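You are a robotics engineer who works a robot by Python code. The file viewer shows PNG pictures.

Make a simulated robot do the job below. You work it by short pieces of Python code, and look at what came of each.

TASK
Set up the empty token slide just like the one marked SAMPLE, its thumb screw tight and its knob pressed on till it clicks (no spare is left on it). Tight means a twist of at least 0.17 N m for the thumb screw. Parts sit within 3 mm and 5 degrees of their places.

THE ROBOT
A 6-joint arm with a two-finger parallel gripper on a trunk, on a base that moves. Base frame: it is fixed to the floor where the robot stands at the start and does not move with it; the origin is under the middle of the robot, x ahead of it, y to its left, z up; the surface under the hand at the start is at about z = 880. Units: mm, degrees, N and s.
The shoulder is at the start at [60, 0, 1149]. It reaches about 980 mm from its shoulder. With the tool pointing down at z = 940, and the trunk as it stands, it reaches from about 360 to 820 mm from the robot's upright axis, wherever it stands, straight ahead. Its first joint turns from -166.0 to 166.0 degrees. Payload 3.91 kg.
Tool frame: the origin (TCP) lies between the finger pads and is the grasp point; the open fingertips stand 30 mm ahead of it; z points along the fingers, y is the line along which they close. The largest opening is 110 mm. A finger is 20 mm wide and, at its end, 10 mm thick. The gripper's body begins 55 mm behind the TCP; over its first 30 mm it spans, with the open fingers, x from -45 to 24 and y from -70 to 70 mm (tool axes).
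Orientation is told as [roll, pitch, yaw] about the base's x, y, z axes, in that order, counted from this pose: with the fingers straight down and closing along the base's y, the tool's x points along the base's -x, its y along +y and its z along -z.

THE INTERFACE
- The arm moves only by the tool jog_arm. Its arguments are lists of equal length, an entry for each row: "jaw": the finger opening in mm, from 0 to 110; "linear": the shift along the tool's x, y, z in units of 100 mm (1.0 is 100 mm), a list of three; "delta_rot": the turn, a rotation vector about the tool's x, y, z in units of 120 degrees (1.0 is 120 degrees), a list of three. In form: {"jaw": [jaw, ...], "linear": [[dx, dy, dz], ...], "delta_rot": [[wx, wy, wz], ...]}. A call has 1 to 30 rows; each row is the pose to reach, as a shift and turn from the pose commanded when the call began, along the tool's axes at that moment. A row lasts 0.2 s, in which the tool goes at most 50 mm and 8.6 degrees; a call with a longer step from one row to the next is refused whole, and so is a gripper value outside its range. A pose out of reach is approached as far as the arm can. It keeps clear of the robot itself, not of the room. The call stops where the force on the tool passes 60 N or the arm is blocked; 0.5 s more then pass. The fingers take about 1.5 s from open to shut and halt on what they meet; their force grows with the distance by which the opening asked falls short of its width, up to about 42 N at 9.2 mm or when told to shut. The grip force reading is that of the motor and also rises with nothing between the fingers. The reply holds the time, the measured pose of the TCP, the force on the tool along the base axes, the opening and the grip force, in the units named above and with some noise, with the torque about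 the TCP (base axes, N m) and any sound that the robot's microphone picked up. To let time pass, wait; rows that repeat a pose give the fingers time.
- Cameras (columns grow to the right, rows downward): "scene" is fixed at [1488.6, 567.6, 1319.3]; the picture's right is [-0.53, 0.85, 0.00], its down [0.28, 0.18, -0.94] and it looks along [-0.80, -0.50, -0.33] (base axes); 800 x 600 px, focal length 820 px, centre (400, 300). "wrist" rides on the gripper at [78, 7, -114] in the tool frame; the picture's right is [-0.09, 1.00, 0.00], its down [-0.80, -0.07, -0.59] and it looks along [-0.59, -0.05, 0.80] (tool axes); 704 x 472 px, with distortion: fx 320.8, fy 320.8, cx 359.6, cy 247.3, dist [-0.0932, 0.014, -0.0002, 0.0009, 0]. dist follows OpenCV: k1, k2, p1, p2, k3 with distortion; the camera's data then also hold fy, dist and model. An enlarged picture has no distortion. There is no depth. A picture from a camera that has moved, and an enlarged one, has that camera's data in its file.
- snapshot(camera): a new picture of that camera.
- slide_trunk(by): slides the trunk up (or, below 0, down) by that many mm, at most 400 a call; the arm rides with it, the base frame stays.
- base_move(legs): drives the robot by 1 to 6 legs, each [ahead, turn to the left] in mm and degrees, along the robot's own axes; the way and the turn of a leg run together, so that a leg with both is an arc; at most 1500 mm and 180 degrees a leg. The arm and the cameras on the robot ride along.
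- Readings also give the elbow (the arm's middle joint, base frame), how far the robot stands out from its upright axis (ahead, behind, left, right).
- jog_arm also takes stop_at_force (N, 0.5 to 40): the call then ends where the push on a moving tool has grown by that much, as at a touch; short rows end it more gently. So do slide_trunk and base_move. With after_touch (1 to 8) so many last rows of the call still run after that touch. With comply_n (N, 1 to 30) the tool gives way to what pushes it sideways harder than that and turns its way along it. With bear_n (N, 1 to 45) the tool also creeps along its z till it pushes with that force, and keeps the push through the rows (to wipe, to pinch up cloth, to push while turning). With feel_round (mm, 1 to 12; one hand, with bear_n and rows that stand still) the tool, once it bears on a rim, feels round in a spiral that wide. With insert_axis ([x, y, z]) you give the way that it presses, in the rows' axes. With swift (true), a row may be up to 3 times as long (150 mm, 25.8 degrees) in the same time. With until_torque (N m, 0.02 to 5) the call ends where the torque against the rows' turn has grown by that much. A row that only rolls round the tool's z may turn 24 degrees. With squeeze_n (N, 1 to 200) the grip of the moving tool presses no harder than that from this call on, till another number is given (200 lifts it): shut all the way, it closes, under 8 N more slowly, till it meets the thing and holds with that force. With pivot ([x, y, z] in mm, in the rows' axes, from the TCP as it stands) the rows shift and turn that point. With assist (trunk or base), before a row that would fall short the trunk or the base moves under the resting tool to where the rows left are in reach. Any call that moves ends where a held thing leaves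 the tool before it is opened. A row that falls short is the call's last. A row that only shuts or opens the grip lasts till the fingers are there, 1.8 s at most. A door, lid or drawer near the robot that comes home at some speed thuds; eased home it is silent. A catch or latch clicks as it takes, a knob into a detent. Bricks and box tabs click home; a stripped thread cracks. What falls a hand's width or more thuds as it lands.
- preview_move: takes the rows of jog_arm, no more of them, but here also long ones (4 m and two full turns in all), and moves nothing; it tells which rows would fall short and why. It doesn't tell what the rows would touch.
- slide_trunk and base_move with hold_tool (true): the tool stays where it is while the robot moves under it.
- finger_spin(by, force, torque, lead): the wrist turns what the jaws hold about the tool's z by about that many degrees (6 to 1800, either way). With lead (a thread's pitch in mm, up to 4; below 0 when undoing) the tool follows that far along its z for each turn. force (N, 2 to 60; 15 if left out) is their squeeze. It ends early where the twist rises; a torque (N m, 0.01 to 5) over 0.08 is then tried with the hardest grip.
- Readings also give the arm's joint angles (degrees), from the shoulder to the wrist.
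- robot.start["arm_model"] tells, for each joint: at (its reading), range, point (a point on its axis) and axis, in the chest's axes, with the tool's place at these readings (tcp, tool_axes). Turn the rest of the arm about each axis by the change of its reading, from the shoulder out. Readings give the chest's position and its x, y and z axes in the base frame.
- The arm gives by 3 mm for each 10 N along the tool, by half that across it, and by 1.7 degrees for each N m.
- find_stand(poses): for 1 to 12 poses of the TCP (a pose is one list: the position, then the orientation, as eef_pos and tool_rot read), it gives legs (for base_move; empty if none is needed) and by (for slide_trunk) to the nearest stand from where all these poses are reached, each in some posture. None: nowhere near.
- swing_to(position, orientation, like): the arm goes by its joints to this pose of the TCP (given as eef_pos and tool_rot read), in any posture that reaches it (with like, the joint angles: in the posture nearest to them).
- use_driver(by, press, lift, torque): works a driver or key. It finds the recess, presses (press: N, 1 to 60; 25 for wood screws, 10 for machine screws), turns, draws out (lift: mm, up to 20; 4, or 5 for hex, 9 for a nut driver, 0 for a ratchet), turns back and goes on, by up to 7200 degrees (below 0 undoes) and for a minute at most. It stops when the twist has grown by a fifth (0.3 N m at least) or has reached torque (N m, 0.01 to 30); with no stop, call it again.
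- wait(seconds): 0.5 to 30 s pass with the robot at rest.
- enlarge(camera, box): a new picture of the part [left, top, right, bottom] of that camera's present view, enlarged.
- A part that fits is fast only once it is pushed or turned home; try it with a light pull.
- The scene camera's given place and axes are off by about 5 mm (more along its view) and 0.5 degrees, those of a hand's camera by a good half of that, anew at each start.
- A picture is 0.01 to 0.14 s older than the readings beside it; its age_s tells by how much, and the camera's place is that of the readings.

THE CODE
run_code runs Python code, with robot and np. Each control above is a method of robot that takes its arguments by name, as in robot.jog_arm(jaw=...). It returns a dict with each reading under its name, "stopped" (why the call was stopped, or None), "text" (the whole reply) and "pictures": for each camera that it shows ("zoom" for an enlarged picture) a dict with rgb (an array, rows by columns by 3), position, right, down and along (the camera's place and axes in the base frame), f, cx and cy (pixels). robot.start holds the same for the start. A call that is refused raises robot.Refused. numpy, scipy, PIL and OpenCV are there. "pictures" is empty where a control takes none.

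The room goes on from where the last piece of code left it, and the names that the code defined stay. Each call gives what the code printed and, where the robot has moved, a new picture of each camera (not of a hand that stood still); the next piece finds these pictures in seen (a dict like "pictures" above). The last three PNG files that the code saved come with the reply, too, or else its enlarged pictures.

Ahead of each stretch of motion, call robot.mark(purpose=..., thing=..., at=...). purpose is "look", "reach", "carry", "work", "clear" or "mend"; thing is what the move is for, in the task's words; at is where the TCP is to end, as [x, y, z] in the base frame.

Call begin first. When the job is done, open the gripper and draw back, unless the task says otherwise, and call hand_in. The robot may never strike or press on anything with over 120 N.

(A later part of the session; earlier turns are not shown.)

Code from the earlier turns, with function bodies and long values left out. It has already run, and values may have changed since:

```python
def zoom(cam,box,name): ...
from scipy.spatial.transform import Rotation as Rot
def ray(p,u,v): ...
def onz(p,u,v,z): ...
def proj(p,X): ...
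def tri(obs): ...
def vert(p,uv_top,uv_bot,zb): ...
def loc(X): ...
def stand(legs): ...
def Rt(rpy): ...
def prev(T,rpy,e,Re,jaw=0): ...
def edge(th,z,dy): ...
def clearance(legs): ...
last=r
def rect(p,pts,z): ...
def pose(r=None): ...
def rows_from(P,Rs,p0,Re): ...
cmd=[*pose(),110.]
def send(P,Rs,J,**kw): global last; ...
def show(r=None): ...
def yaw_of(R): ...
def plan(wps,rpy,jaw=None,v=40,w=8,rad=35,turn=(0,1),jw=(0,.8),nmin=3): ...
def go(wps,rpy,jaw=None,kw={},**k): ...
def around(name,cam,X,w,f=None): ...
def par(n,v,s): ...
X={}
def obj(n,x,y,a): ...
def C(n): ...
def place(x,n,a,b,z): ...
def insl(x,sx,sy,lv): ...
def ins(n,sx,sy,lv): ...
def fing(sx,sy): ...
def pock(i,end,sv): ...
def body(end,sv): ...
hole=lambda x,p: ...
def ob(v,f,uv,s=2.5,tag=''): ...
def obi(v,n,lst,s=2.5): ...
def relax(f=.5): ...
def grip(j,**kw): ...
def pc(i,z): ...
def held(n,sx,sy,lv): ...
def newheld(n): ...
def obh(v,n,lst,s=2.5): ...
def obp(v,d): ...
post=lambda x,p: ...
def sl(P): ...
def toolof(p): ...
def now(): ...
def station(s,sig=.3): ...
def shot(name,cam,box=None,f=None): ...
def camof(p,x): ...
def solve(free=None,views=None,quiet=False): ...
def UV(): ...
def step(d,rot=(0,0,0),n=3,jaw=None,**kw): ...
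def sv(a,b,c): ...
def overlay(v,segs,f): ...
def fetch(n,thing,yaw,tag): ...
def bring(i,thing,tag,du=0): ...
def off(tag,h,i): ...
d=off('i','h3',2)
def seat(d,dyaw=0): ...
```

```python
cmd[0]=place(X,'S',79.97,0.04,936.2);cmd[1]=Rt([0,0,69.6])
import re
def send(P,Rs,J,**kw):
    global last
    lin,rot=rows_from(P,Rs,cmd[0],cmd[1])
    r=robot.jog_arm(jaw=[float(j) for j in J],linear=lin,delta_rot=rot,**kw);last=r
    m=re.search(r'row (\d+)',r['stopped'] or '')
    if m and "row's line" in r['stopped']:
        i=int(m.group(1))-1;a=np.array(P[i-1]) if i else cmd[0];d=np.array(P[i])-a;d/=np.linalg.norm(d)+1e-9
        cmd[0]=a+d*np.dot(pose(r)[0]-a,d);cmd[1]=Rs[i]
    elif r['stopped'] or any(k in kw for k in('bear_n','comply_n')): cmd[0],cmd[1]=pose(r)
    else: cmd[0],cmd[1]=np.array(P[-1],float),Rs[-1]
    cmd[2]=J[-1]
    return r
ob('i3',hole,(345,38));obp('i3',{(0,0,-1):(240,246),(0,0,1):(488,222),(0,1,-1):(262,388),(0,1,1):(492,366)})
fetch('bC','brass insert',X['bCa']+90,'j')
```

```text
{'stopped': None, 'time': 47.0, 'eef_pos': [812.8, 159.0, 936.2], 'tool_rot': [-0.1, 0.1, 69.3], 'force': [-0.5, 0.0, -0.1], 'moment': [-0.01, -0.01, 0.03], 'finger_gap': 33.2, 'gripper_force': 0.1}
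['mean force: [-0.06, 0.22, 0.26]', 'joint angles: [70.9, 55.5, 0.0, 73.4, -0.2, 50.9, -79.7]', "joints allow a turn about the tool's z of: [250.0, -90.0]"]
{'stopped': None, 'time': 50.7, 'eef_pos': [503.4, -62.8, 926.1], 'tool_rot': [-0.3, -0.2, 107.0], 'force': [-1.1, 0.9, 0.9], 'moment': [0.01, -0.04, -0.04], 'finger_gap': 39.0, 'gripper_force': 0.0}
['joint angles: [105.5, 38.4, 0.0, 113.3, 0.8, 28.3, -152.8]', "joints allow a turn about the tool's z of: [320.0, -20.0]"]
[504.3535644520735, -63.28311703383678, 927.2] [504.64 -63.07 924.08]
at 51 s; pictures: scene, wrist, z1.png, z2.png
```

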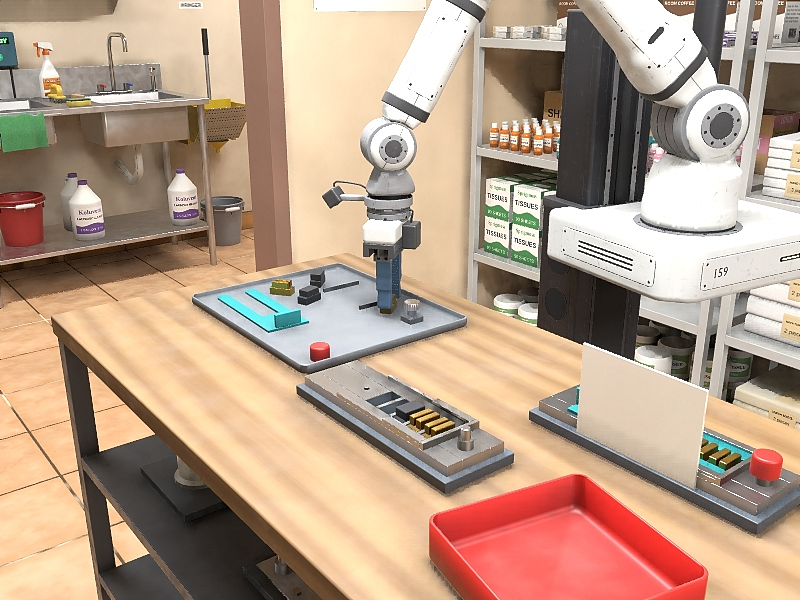

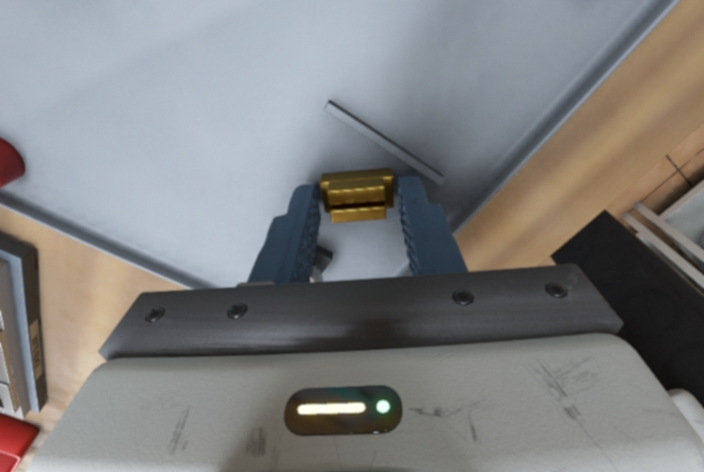

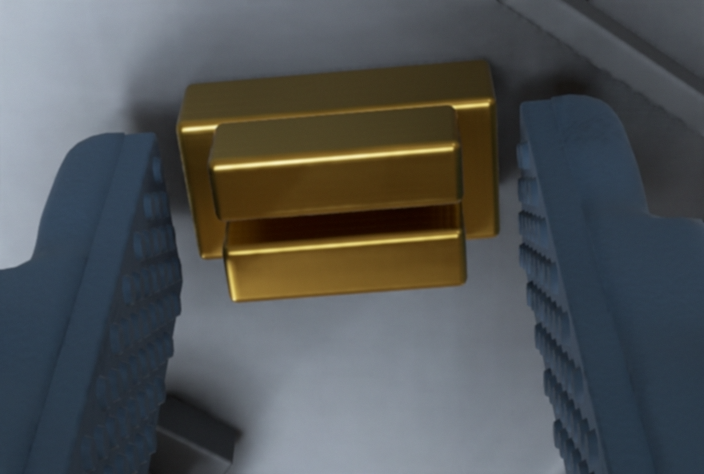

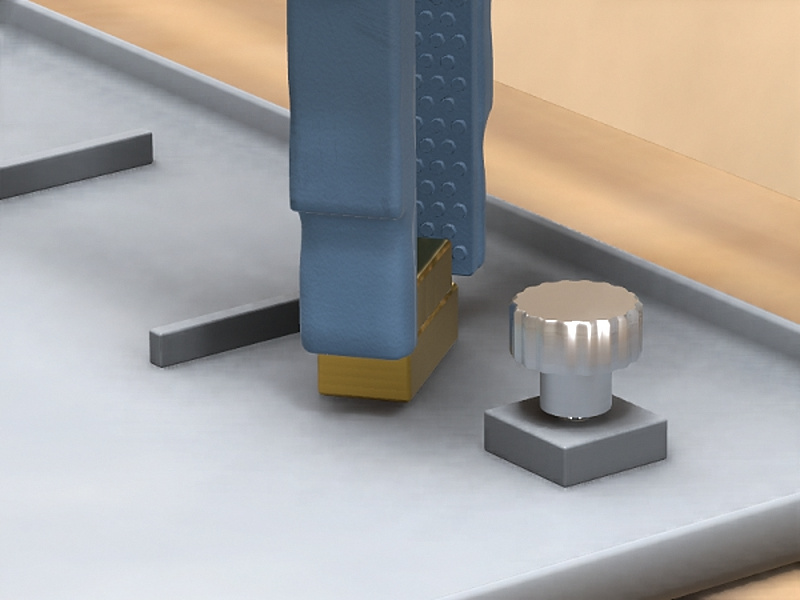

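```python
cmd[0]=cmd[0]+[0,0,-.5];cmd[1]=Rot.from_euler('z',-.35,degrees=True).as_matrix()@cmd[1]
bring(1,'brass insert','k',0.2)
```

```text
{'stopped': None, 'time': 51.7, 'eef_pos': [503.3, -63.3, 926.6], 'tool_rot': [-0.2, -0.1, 107.2], 'force': [0.1, 0.1, 0.9], 'moment': [0.02, 0.02, -0.01], 'finger_gap': 26.7, 'gripper_force': 23.8}
['mean force: [0.03, -0.01, 0.14]', 'joint angles: [105.5, 38.4, 0.0, 113.2, 0.5, 28.4, -152.7]', "joints allow a turn about the tool's z of: [320.0, -20.0]"]
{'stopped': None, 'time': 55.2, 'eef_pos': [802.7, 138.8, 954.1], 'tool_rot': [-0.1, -0.1, 69.7], 'force': [0.1, -0.4, -0.7], 'moment': [0.0, 0.01, -0.02], 'finger_gap': 26.6, 'gripper_force': 22.6}
['joint angles: [72.8, 53.5, 0.0, 74.5, 0.1, 51.9, -82.3]', "joints allow a turn about the tool's z of: [250.0, -90.0]"]
[56.41  0.   48.  ] [57.99 -0.43 48.35] [57.53  1.21 49.4 ]
at 55 s; pictures: scene, wrist, z1.png, z2.png
```

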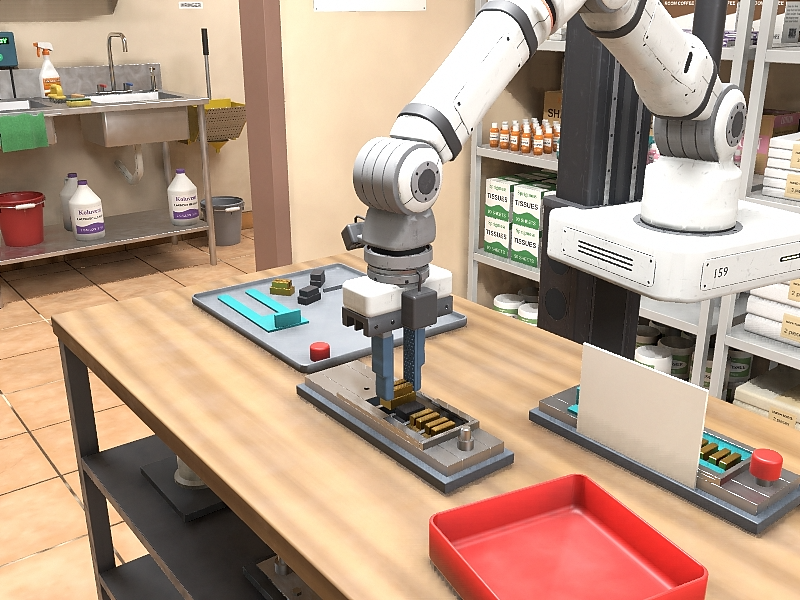

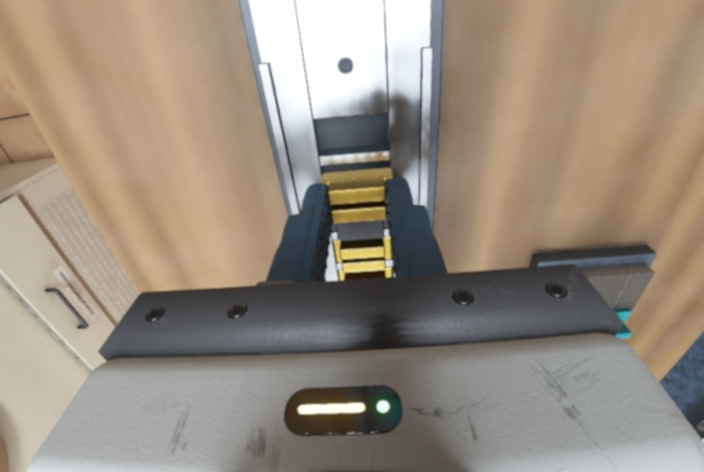

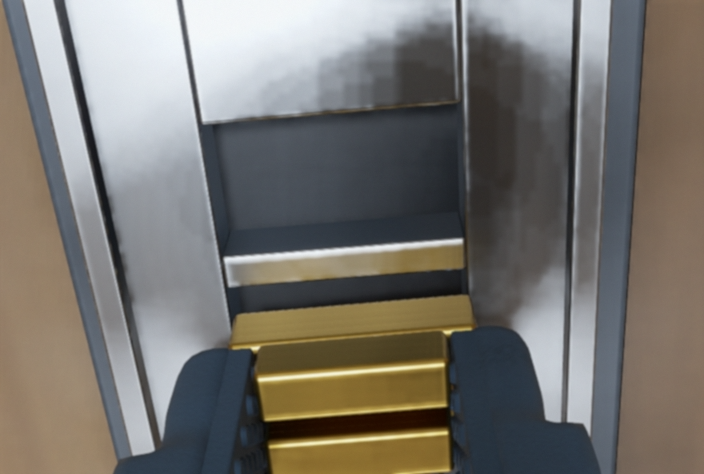

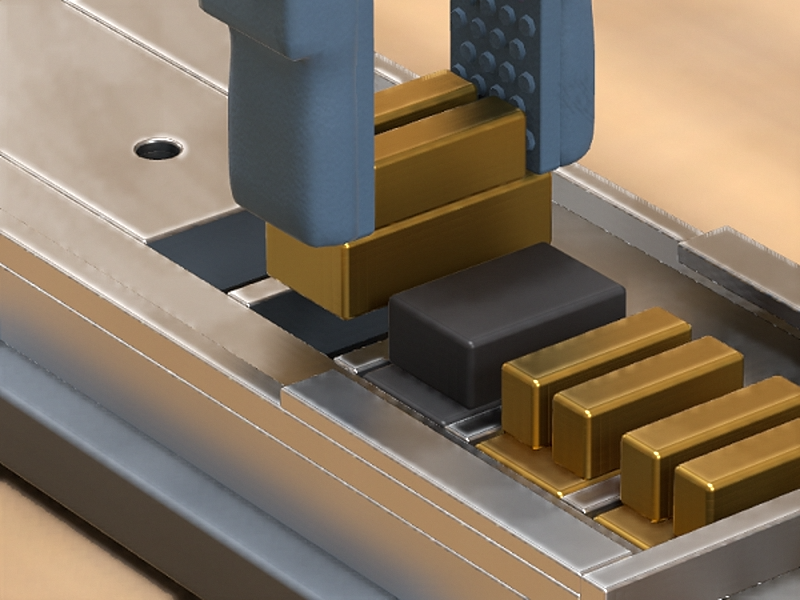

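```python
shot('k3','wrist',[240,10,450,150],'k3.png')
newheld('h4')
obp('k1',{(0,0,-1):(202,125),(0,0,1):(459,103),(0,1,-1):(223,257),(0,1,1):(463,239),(1,0,-1):(228,288),(1,0,1):(465,268)})
obh('k1','h4',[(-1,1,0,235,314),(1,1,0,469,294),(-1,1,2,258,377),(1,1,2,447,361)])
obh('k2','h4',[(-1,1,0,266,273),(-1,-1,0,346,322),(-1,-1,1,347,245),(1,-1,1,551,173),(1,-1,2,526,113),(1,1,2,447,69)])
ob('k2',hole,(159,149))
solve(quiet=True)
d=off('k','h4',1)
if np.abs(d[:2]).max()<2.5: seat(d*[.7,.8,1])
```

```text
[]
offset [1.26 0.87 5.16] held [0.8, 0.11, 43.41, 0.08, 0.55, -0.2] tcp [58.22  0.87 48.58] [-0.13 -0.02 69.76] 69.51
{'stopped': None, 'time': 57.1, 'eef_pos': [803.3, 137.0, 936.5], 'tool_rot': [-0.2, 0.0, 69.8], 'force': [1.4, -1.1, 0.5], 'moment': [-0.01, -0.01, -0.04], 'finger_gap': 26.6, 'gripper_force': 23.2}
['joint angles: [72.9, 54.9, 0.0, 74.7, 0.0, 50.2, -82.4]', "joints allow a turn about the tool's z of: [250.0, -90.0]"]
[56.06  0.22 31.88] [57.17  1.12 31.45]
at 57 s; pictures: scene, wrist, k3.png, z2.png
```

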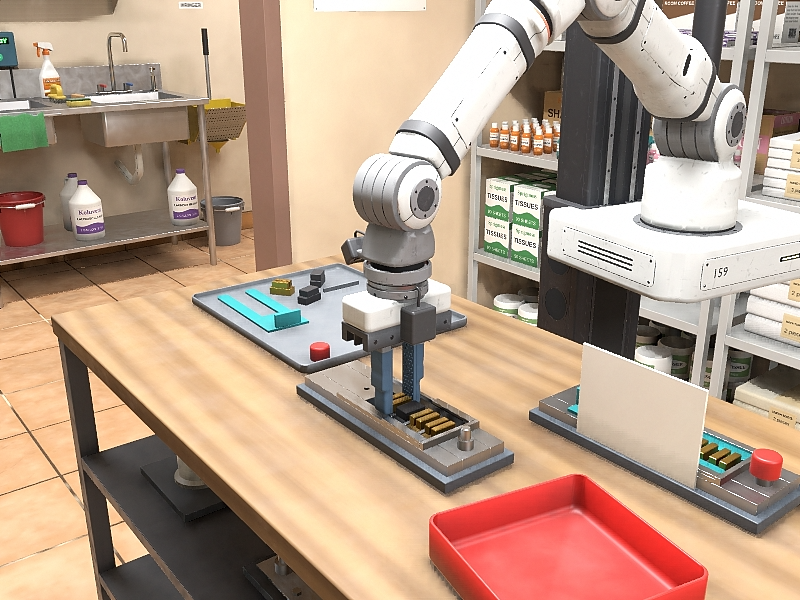

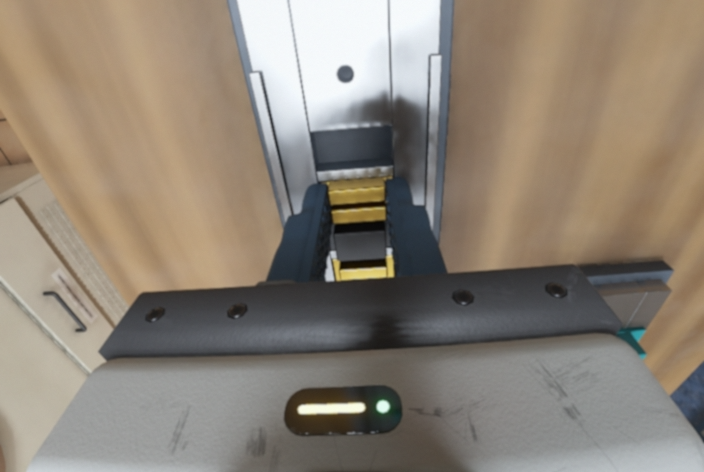

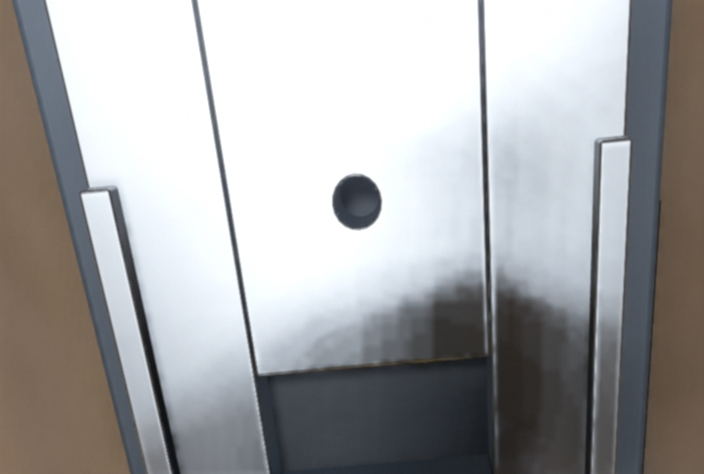

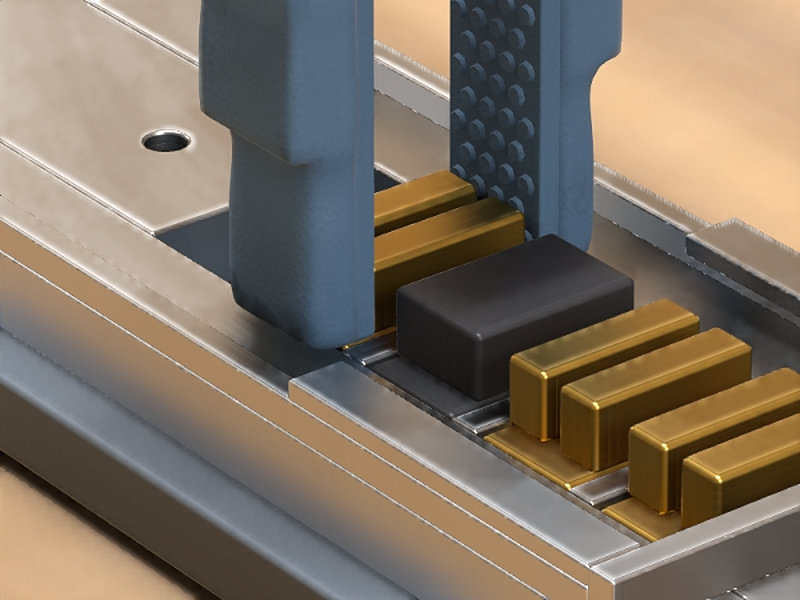

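```python
ob('k3',hole,(357,201.5));obp('k3',{(0,0,-1):(258,376),(0,0,1):(488,357)})
cmd[0]=cmd[0]+sv(.6,.5,0)
fetch('kB','black blank insert',X['kBa']+90,'l');station('l',.6)
shot('l3','wrist',[70,0,350,280],'z3.png');
```

```text
{'stopped': None, 'time': 57.9, 'eef_pos': [802.5, 137.7, 935.8], 'tool_rot': [-0.1, 0.0, 69.8], 'force': [0.4, 1.0, -0.1], 'moment': [0.0, 0.0, 0.02], 'finger_gap': 32.5, 'gripper_force': 0.0}
['mean force: [0.51, -0.86, 0.76]', 'joint angles: [72.9, 54.9, 0.0, 74.7, 0.0, 50.3, -82.3]', "joints allow a turn about the tool's z of: [250.0, -90.0]"]
{'stopped': None, 'time': 61.8, 'eef_pos': [536.8, -188.4, 927.3], 'tool_rot': [0.1, -0.1, 87.6], 'force': [0.1, -0.3, -0.8], 'moment': [-0.01, -0.04, -0.01], 'finger_gap': 38.6, 'gripper_force': 0.1}
['joint angles: [111.5, 49.2, 0.0, 88.9, 0.0, 42.0, -138.7]', "joints allow a turn about the tool's z of: [310.0, -30.0]"]
[537.1427834919751, -188.24893523159895, 927.2] [ 537.61 -189.12  926.07]
at 62 s; pictures: scene, wrist, z1.png, z2.png, z3.png
```

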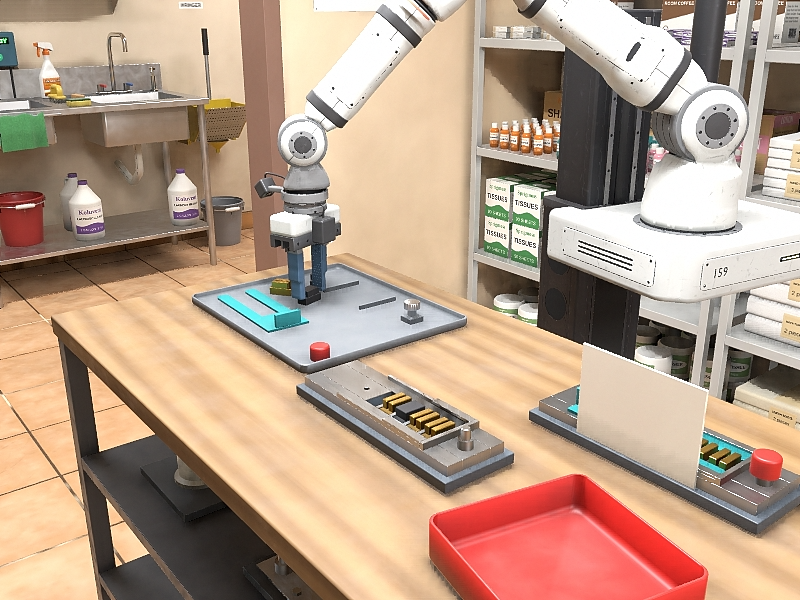

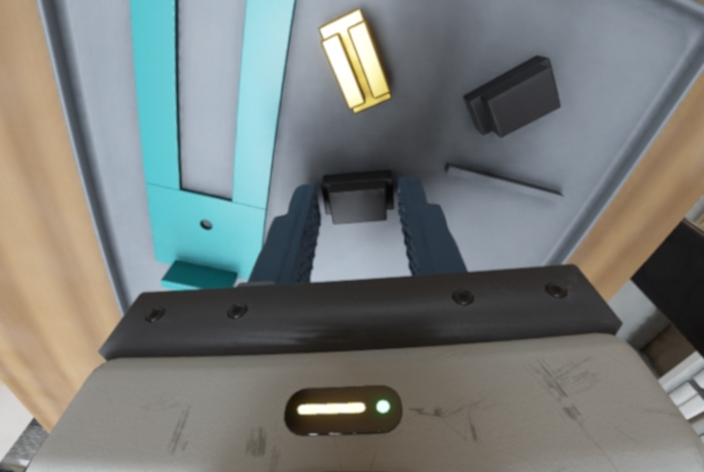

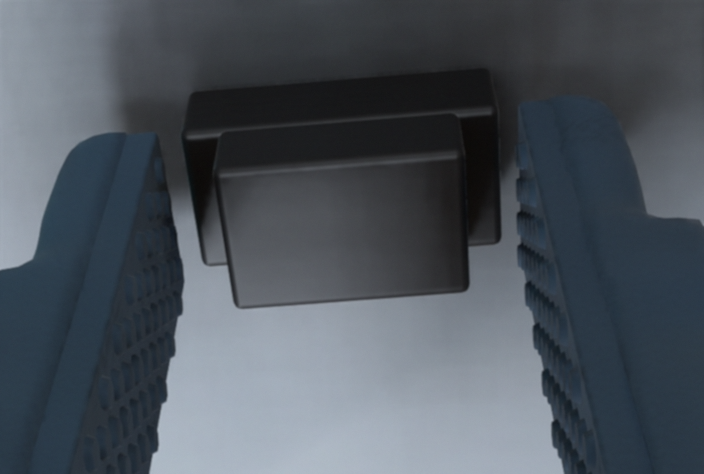

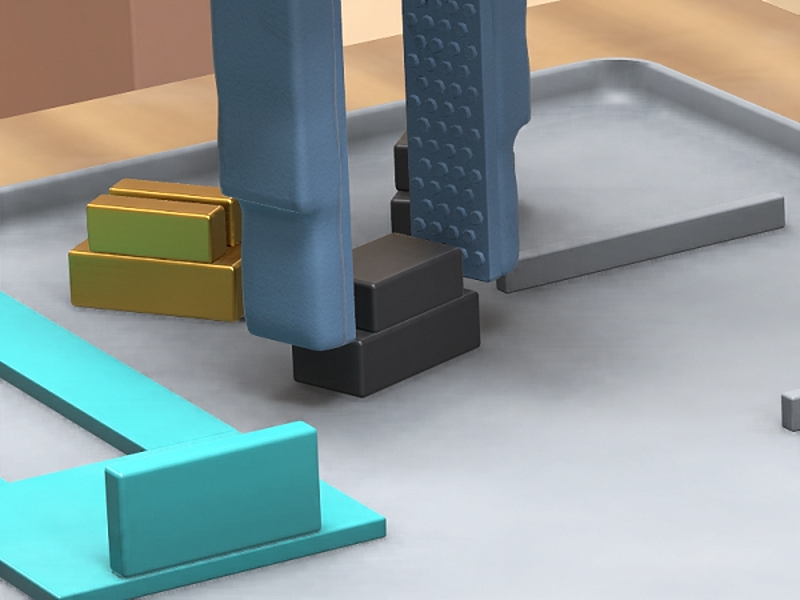

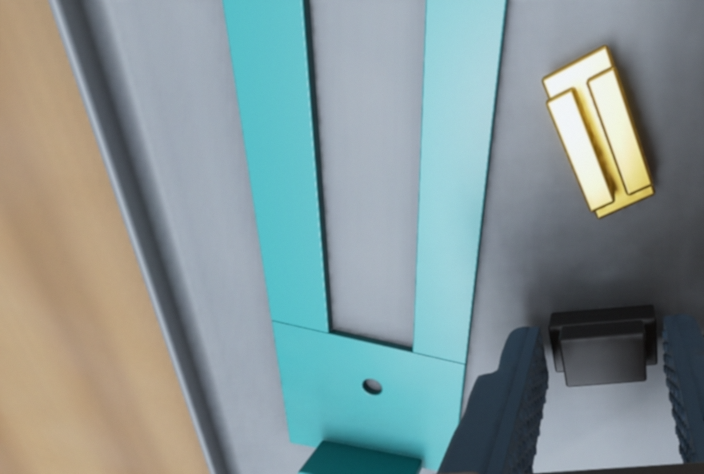

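```python
shot('l4','wrist',[130,170,290,295],'l4.png')
obi('l1','kB',[(1,-1,2,214,173),(-1,-1,2,464,152),(-1,1,2,469,291),(1,1,2,236,309),(1,-1,1,182,134),(-1,-1,1,498,108),(-1,1,1,501,243),(1,1,1,203,266),(1,-1,0,190,93),(-1,-1,0,489,68)])
bring(0,'black blank insert','m',-0.2)
```

```text
{'stopped': None, 'time': 62.9, 'eef_pos': [538.2, -188.0, 927.9], 'tool_rot': [0.1, -0.2, 87.6], 'force': [0.1, 0.3, 1.5], 'moment': [-0.01, -0.02, 0.04], 'finger_gap': 26.1, 'gripper_force': 24.7}
['mean force: [-0.24, -0.03, 0.56]', 'joint angles: [111.5, 49.2, 0.0, 88.9, 0.0, 42.0, -138.8]', "joints allow a turn about the tool's z of: [310.0, -30.0]"]
{'stopped': None, 'time': 66.5, 'eef_pos': [794.1, 116.2, 953.3], 'tool_rot': [0.0, 0.0, 70.0], 'force': [0.7, 0.0, 0.1], 'moment': [-0.01, 0.01, -0.02], 'finger_gap': 25.9, 'gripper_force': 25.1}
['joint angles: [75.0, 53.1, 0.0, 75.3, 0.1, 51.6, -84.5]', "joints allow a turn about the tool's z of: [250.0, -80.0]"]
[31.93  0.   48.  ] [33.28  0.4  47.63] [33.36  1.56 48.68]
at 67 s; pictures: scene, wrist, l4.png, z1.png, z2.png
```

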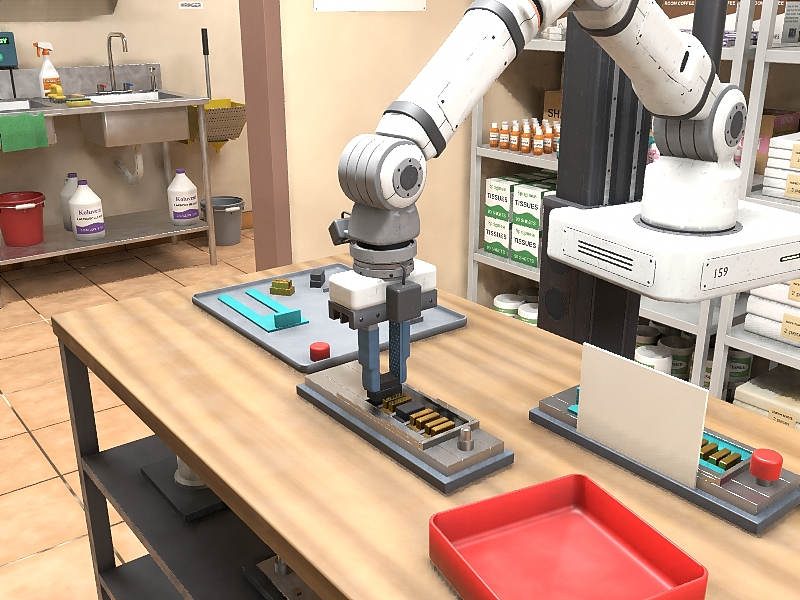

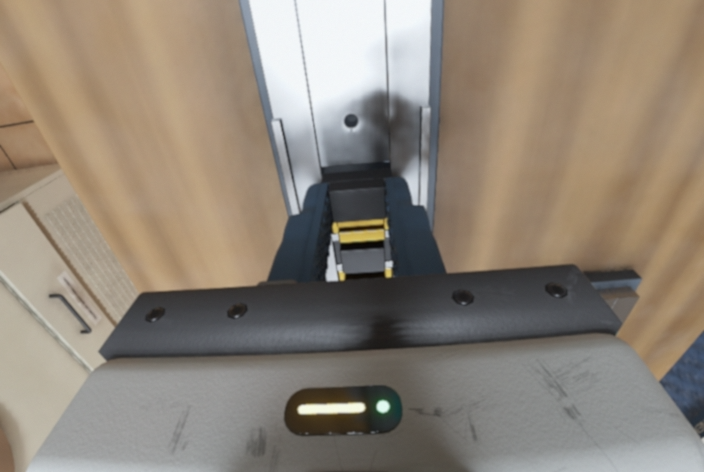

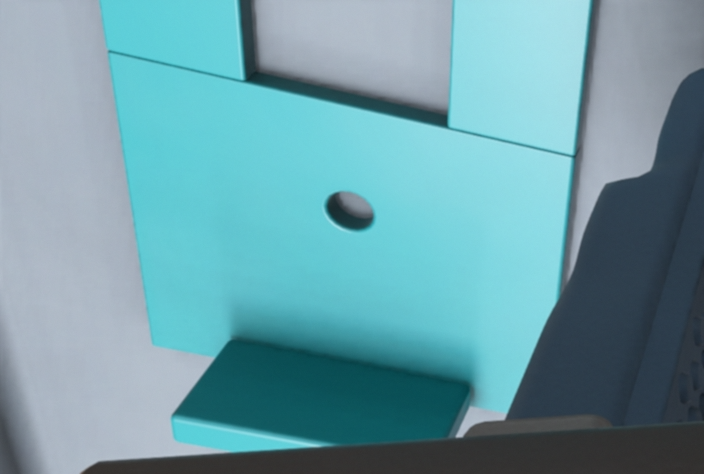

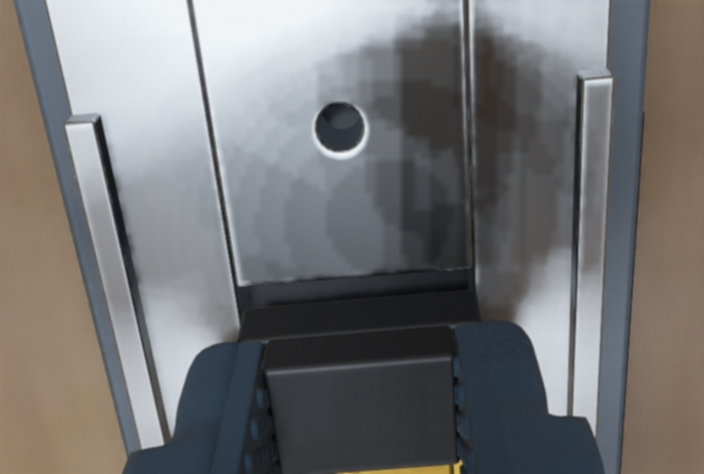

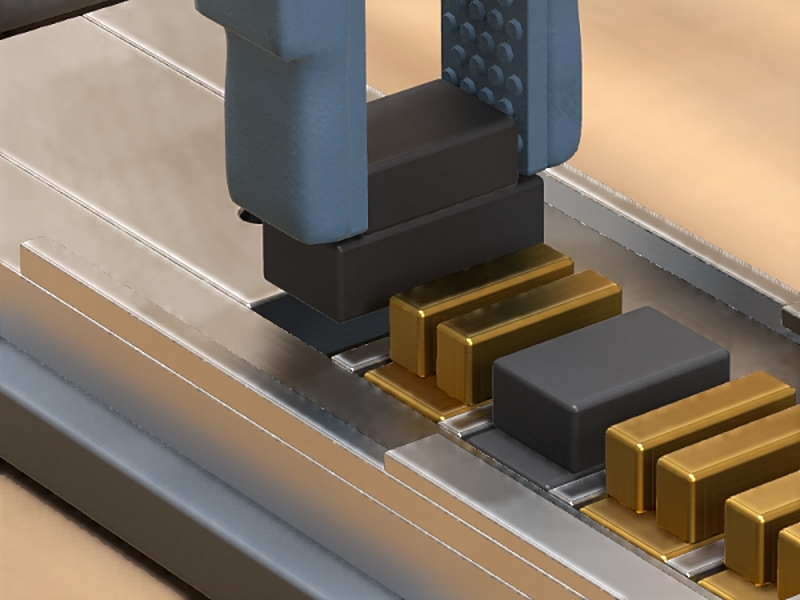

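```python
newheld('h5')
obp('m1',{(0,0,-1):(237,287),(0,0,1):(471,268)});ob('m1',hole,(340,127.5))
obh('m1','h5',[(-1,1,0,244,310),(1,1,0,477,290),(-1,1,2,266,372),(1,1,2,454,356),(1,-1,2,459,463)])
obh('m2','h5',[(-1,1,0,263,277),(-1,-1,0,340,324),(-1,-1,1,340,247),(1,-1,1,543,178),(1,-1,2,517,120),(1,1,2,440,76)])
solve(quiet=True)
d=off('m','h5',0)
if np.abs(d[:2]).max()<2.5: seat(d*[.7,.8,1],-.3)
```

```text
[]
offset [0.68 0.79 4.66] held [0.63, 0.13, 43.35, 0.03, 0.43, -0.18] tcp [33.5   0.65 48.01] [ 0.02 -0.03 69.83] 69.53
{'stopped': None, 'time': 68.3, 'eef_pos': [795.0, 114.9, 938.4], 'tool_rot': [0.1, 0.1, 69.4], 'force': [-0.6, 0.5, 1.9], 'moment': [0.01, 0.0, -0.03], 'finger_gap': 25.9, 'gripper_force': 24.8}
['joint angles: [75.1, 54.7, 0.0, 75.1, 0.1, 50.2, -84.1]', "joints allow a turn about the tool's z of: [250.0, -80.0]"]
[32.57  0.34 33.92] [31.9   0.35 32.41]
at 68 s; pictures: scene, wrist, z2.png
```

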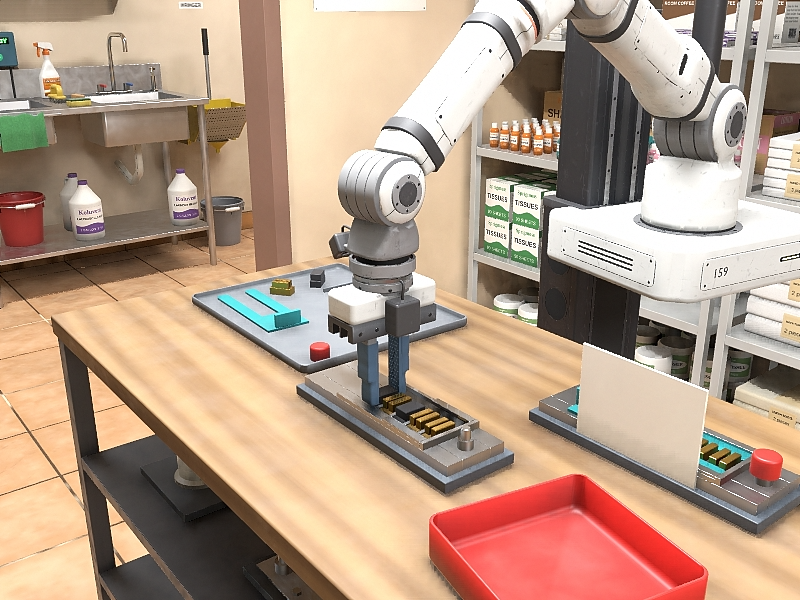

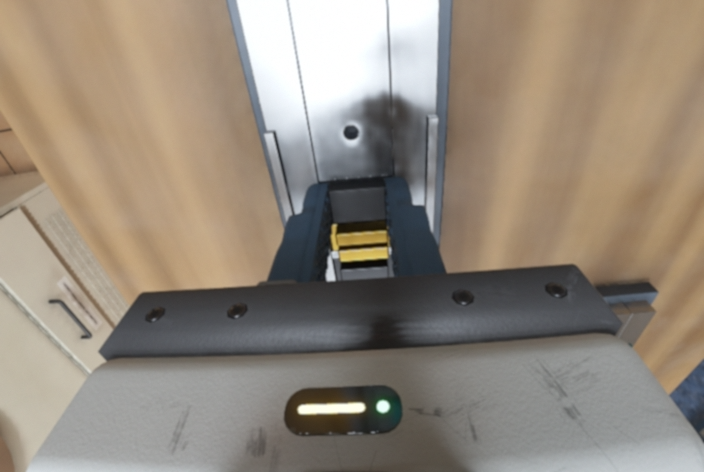

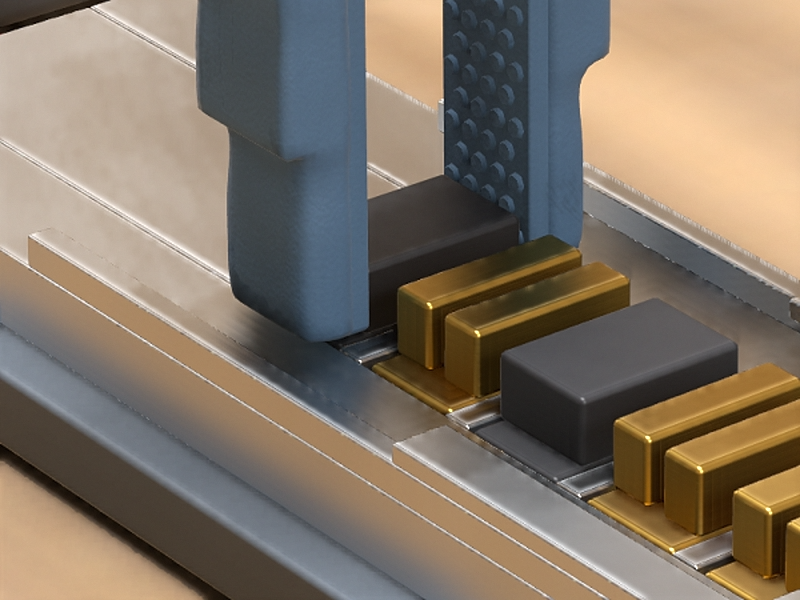

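View /workdir/runs/start0/f3.png

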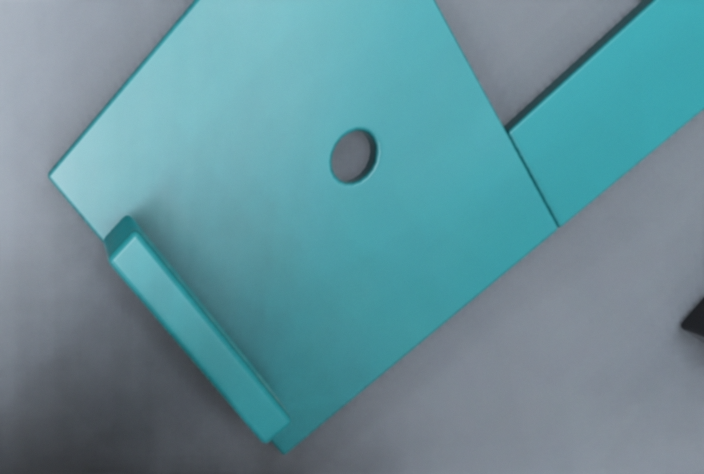

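```python
obj('F',620,-185,-111)
for k,(v_,s_) in dict(Ft=(3.5,1),Fw=(33.5,2),Fi=(14,2),Fb=(-40,5),Fs=(16,5),Fl=(141,6),Fh0=(-37,5),Fh1=(-31,5),Fhw=(20,3),Fhz=(24,4),Fto=(30,3),Fti=(17,3),r0=(-5,3),ri=(34,2),rz=(4.5,1),li=(29,2),l0=(80,3),lz=(7.5,1),e0=(142,3),e1=(147,3)).items():par(k,v_,s_)
def fl(x,a,b,sb,z): return (x[a] if a else 0),(sb*x[b] if b else 0),(x[z] if z else 0)
def fk(a,b,sb,z):
    def f(x,p):
        A,B,Z=fl(x,a,b,sb,z);return place(x,'F',A,B,x['zf']+Z)
    return f
def obf(v,lst,g=fk):
    for *k,a,b in lst: ob(v,g(*k),(a,b),tag=str(k))
obf('f3',[(0,0,0,'Ft',354,155.5),('Fb','Fw',1,'Ft',49,176),('Fb','Fw',-1,'Ft',285,454),('Fs','Fw',-1,'Ft',558,227),('Fs','Fi',-1,'Ft',508,131),('Fh1','Fhw',1,'Fhz',135,229),('Fh0','Fhw',1,'Fhz',109,260),('Fh0','Fhw',-1,'Fhz',266,445),('Fh1','Fhw',-1,'Fhz',290,422)])
obf('l4',[(0,0,0,'Ft',350,211),('Fs','Fw',1,'Ft',108,51),('Fs','Fi',1,'Ft',246,81),('Fs','Fi',-1,'Ft',448,127),('Fs','Fw',-1,'Ft',576,156),('Fb','Fw',1,'Ft',152,345),('Fh1','Fhw',1,'Fhz',172,415),('Fh1','Fhw',1,'Ft',233,338),('Fh1','Fhw',-1,'Ft',471,386)])
obf('a5',[(0,0,0,'Ft',563,339),('Fs','Fw',-1,'Ft',461,257),('Fs','Fi',-1,'Ft',486,309),('Fs','Fi',1,'Ft',523,378),('Fs','Fw',1,'Ft',543,418),('Fb','Fw',-1,'Ft',644,241),('Fl','Fto',-1,'Ft',82,294),('Fl','Fti',-1,'Ft',108,326),('Fl','Fti',1,'Ft',182,410),('Fl','Fto',1,'Ft',204,437)])
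obf('l2',[('Fb','Fw',-1,'Ft',386,518),('Fb','Fw',-1,0,386,536),('Fh0','Fhw',1,'Fhz',119,477),('Fh1','Fhw',1,'Fhz',104,467),('Fh0','Fhw',-1,'Fhz',317,428),('Fh1','Fhw',-1,'Fhz',301,420),('Fh0','Fhw',1,'Ft',122,578),('Fh0','Fhw',-1,'Ft',321,529)])
obf('f2',[('Fb','Fw',1,'Ft',36,343),('Fb','Fw',1,0,37,360)])
def sk(a,b,sb,z):
    def f(x,p):
        A,B,Z=fl(x,a,b,sb,z);return place(x,'S',A,B,x['zt']+Z)
    return f
obf('m1',[('r0','bh',-1,'rz',66,124),('r0','ri',-1,'rz',96,122),('r0','ri',1,'rz',582,78),('r0','bh',1,'rz',612,77)],sk)
obf('k3',[('r0','bh',-1,'rz',81,193),('r0','ri',-1,'rz',109,191),('r0','ri',1,'rz',601,142),('r0','bh',1,'rz',631,140)],sk)
obf('g1',[('l0','bh',-1,'lz',76,226),('l0','li',-1,'lz',134,222),('l0','li',1,'lz',547,184),('l0','bh',1,'lz',607,180)],sk)
obf('sB',[('r0','ri',1,'rz',385,147),('r0','bh',1,'rz',402,141),('r0','bh',-1,'rz',24,267),('l0','li',1,'lz',696,322),('l0','bh',1,'lz',738,306),('l0','bh',-1,'lz',345,449)],sk)
obf('sA',[('e1','bh',-1,'lz',104,346),('e1','bh',1,'lz',501,183),('e0','bh',-1,'lz',80,331),('e0','bh',1,'lz',478,171)],sk)
solve(quiet=True)
print({k:round(v,2) for k,v in X.items() if k[0] not in 'ohk' and k[:2] not in('bA','bB','bC')})
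```

```text
[]
{'wt0': 0.51, 'wr0': 0.18, 'st0': -3.27, 'sr0': -0.41, 'wt1': 2.38, 'wr1': 0.01, 'st1': 0.03, 'sr1': 0.22, 'wt2': 2.39, 'wr2': -0.03, 'st2': 7.36, 'sr2': 0.19, 'zf': 882.99, 'L': 35.63, 'W': 17.42, 'l': 26.47, 'fw': 9.8, 'fo': 0.99, 'ft': 30.2, 'Sx': 783.92, 'Sy': 84.27, 'Sa': 69.53, 'zt': 904.5, 'p0': 22.54, 'pp': 24.07, 'pw': 19.37, 'ph': 18.31, 'bh': 37.78, 'b0': -72.77, 'b1': 183.55, 'pu': 167.45, 'pz': 22.03, 'Fx': 626.81, 'Fy': -179.15, 'Fa': -112.69, 'Ft': 3.65, 'Fw': 32.88, 'Fi': 14.21, 'Fb': -37.09, 'Fs': 19.09, 'Fl': 141.46, 'Fh0': -36.86, 'Fh1': -31.6, 'Fhw': 19.82, 'Fhz': 23.45, 'Fto': 30.46, 'Fti': 18.18, 'r0': -4.77, 'ri': 33.79, 'rz': 4.6, 'li': 29.31, 'l0': 80.55, 'lz': 7.89, 'e0': 141.82, 'e1': 146.89}
at 68 s; pictures: none, as the robot has not moved
```

```python
def rows_from(P,Rs,p0,Re):
    lin=[list(Re.T@(np.array(p)-p0)/100) for p in P];rot=[];pw=np.zeros(3)
    for R in Rs:
        w=Rot.from_matrix(Re.T@R).as_rotvec(degrees=True);a=np.linalg.norm(w)
        if a>90 and np.linalg.norm(w-w/a*360-pw)<np.linalg.norm(w-pw): w=w-w/a*360
        pw=w;rot.append(list(w/120))
    return lin,rot
cmd[0]=cmd[0]+sv(.5,.4,0)
ha=(X['Fh0']+X['Fh1'])/2
T=place(X,'F',ha,0,919.8);yaw=X['Fa']-90;print(T,yaw)
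robot.mark(purpose='clear',thing='insert in its pocket',at=list(cmd[0]+[0,0,50]))
grip(33)
robot.mark(purpose='reach',thing='teal fork (keeper plate)',at=list(T))
M=T+[22,38,0];M[2]=995
go([[*cmd[0][:2],995],M],-150,jaw=26,jw=(.4,1),turn=(.13,1),w=8.5,rad=30) if False else None
P,Rs,J=plan([[*cmd[0][:2],995],M],69.5,jaw=26,jw=(.4,1),rad=30,nmin=30)
inc=np.r_[0,0,0,0,3,6,[8.5]*22,6,3];Rs=[Rt([0,0,yaw_of(cmd[1])[2]-a]) for a in np.cumsum(inc)]
S=np.r_[0,np.cumsum(np.linalg.norm(np.diff(np.array([cmd[0]]+P),axis=0),axis=1))]
ds=np.r_[4,8,11,[12.]*24,10,7,3];s=np.cumsum(ds)/ds.sum()*S[-1]
P=list(np.array([np.interp(s,S,np.array([cmd[0]]+P)[:,i]) for i in range(3)]).T);print(np.array(P[:6]))
show(send(P,Rs,J))
if not last['stopped']:
    go([[*T[:2],995],T],yaw,turn=(0,.7),rad=30,v=20)
    around('n1','wrist',[T[0],T[1],900],160,'z1.png');around('n2','scene',[T[0],T[1],905],100,'z2.png');station('n',.6)
    around('n3','scene',pc(2,910),120,'z3.png')
```

```text
[ 640.02 -147.57  919.8 ] -202.6870238077135
{'stopped': None, 'time': 68.9, 'eef_pos': [794.9, 115.3, 936.7], 'tool_rot': [0.1, 0.1, 69.4], 'force': [-0.2, 0.0, -0.4], 'moment': [0.01, 0.01, -0.02], 'finger_gap': 32.9, 'gripper_force': 0.1}
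['mean force: [0.05, -0.01, 1.47]', 'joint angles: [75.1, 54.7, 0.0, 75.1, 0.1, 50.1, -84.1]', "joints allow a turn about the tool's z of: [250.0, -80.0]"]
[[795.29 114.26 939.68]
 [795.29 114.26 947.12]
 [795.29 114.26 957.35]
 [795.1  113.95 968.51]
 [793.78 111.72 979.22]
 [790.57 106.34 987.95]]
{'stopped': None, 'time': 75.2, 'eef_pos': [662.0, -110.4, 994.4], 'tool_rot': [0.0, 0.1, -135.5], 'force': [-0.7, 0.1, 0.5], 'moment': [0.01, -0.02, -0.01], 'finger_gap': 26.3, 'gripper_force': 0.0}
['joint angles: [98.3, 47.2, 0.0, 80.0, 0.1, 52.8, 97.6]', "joints allow a turn about the tool's z of: [70.0, -270.0]"]
{'stopped': None, 'time': 78.7, 'eef_pos': [639.6, -147.6, 919.2], 'tool_rot': [-0.3, 0.2, 157.3], 'force': [0.2, -0.1, -1.1], 'moment': [0.02, 0.01, 0.01], 'finger_gap': 26.3, 'gripper_force': 0.0}
['joint angles: [102.3, 54.6, 0.0, 78.4, 0.5, 46.9, 160.3]', "joints allow a turn about the tool's z of: [10.0, -330.0]"]
at 79 s; pictures: scene, wrist, z1.png, z2.png, z3.png
```

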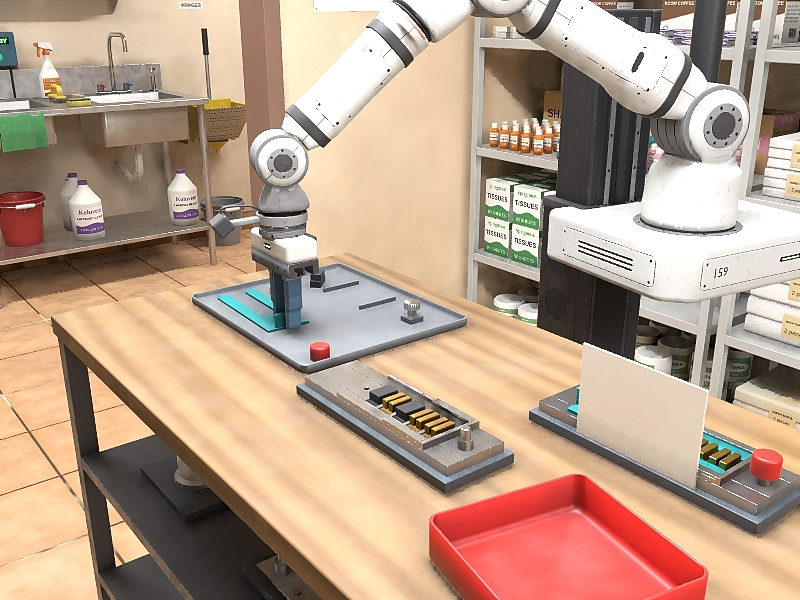

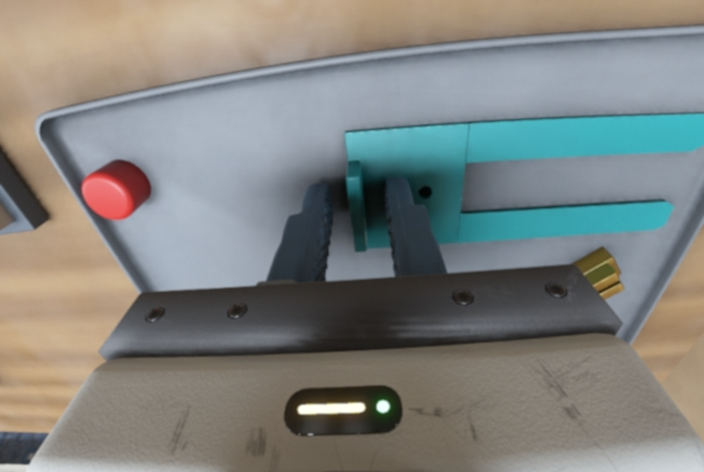

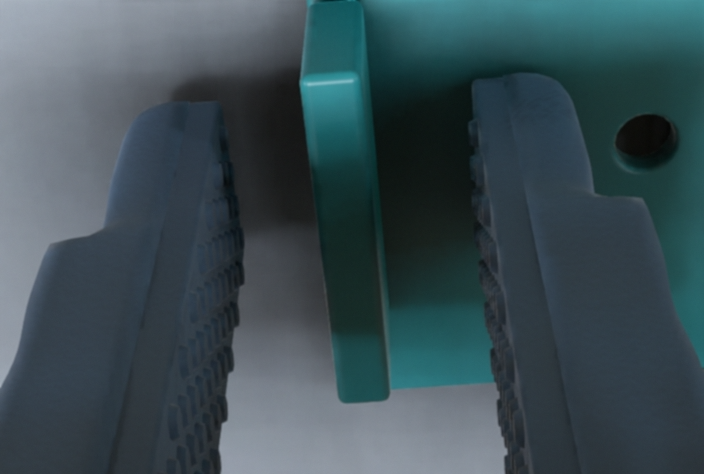

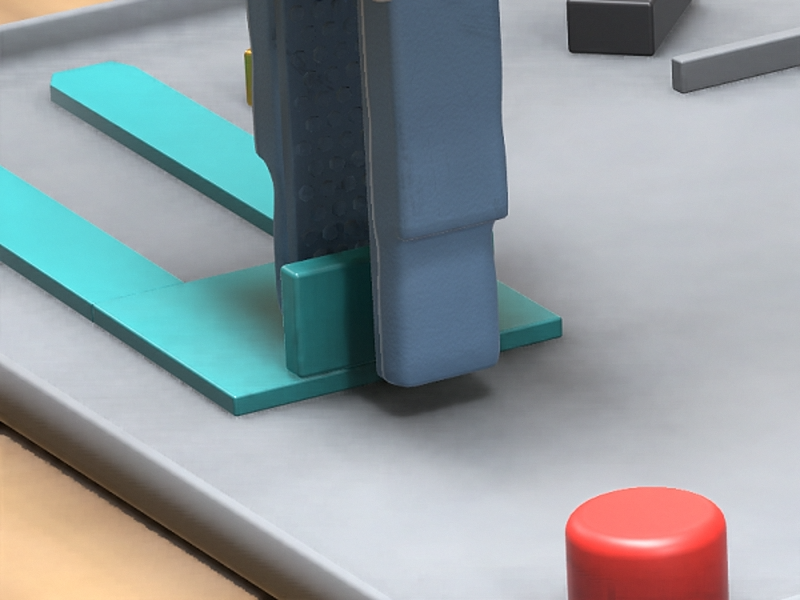

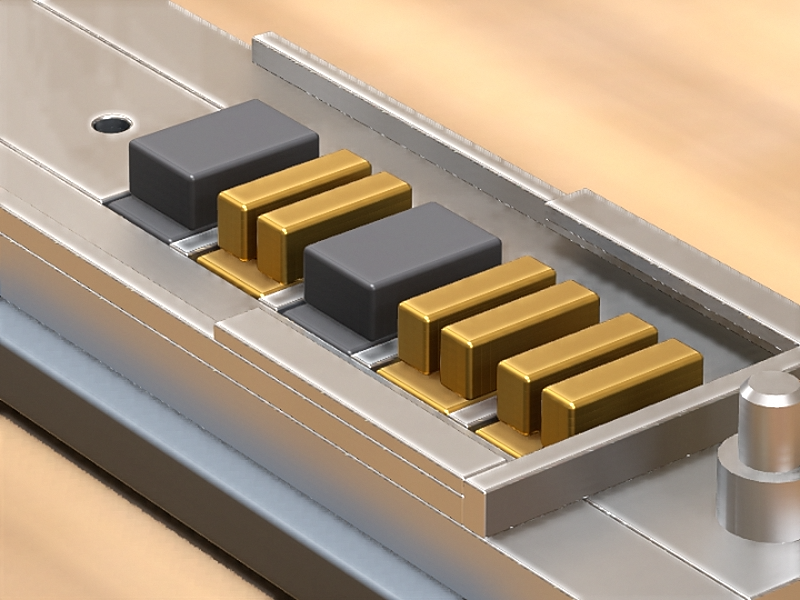

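```python
shot('n4','wrist',[330,70,704,290],'n4.png');shot('n5','wrist',[55,150,175,230],'n5.png')
r=grip(0,squeeze_n=200)
assert 2<r['finger_gap']<8
T=place(X,'S',-67+ha,0,X['zt']+36.5+15)
robot.mark(purpose='carry',thing='teal fork (keeper plate)',at=list(T-[0,0,15]))
go([[*cmd[0][:2],985],[*T[:2],985],T],X['Sa']-90,turn=(.1,1),rad=25,w=8.5,nmin=30) if False else None
P,Rs,J=plan([[*cmd[0][:2],985],[*T[:2],985],T],-202.7,rad=25,nmin=30)
A=np.array([cmd[0]]+P);S=np.r_[0,np.cumsum(np.linalg.norm(np.diff(A,axis=0),axis=1))]
ds=np.r_[4,9,12,[12.]*24,9,6,3];s=np.cumsum(ds)/ds.sum()*S[-1]
P=list(np.array([np.interp(s,S,A[:,i]) for i in range(3)]).T)
y0=yaw_of(cmd[1])[2]-360;inc=np.r_[0,0,0,0,2.5,5.5,[8.3]*20,6,3,0,0];inc*=(X['Sa']-90-y0)/inc.sum()
show(send(P,[Rt([0,0,y0+a]) for a in np.cumsum(inc)],J))
shot('o1','wrist',[330,70,704,290],'z1.png');around('o2','scene',place(X,'S',60,0,915),110,'z2.png');around('o3','scene',place(X,'S',-80,0,920),110,'z3.png');station('o',.6)
```

```text
{'stopped': None, 'time': 79.5, 'eef_pos': [639.9, -147.7, 919.0], 'tool_rot': [0.0, -0.2, 157.4], 'force': [-0.5, 0.1, 0.5], 'moment': [0.05, -0.01, 0.03], 'finger_gap': 5.2, 'gripper_force': 42.0}
['mean force: [-0.19, -0.08, -0.03]', 'joint angles: [102.1, 54.7, 0.0, 78.2, -0.1, 47.2, 160.9]', "joints allow a turn about the tool's z of: [10.0, -330.0]"]
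{'stopped': None, 'time': 85.9, 'eef_pos': [748.6, -10.9, 956.3], 'tool_rot': [0.1, 0.2, -20.4], 'force': [0.9, 0.4, 0.0], 'moment': [-0.03, 0.03, 0.04], 'finger_gap': 5.2, 'gripper_force': 42.0}
['joint angles: [86.7, 53.1, 0.0, 74.9, 0.0, 52.1, -5.9]', "joints allow a turn about the tool's z of: [170.0, -160.0]"]
at 86 s; pictures: scene, wrist, z1.png, z2.png, z3.png
```

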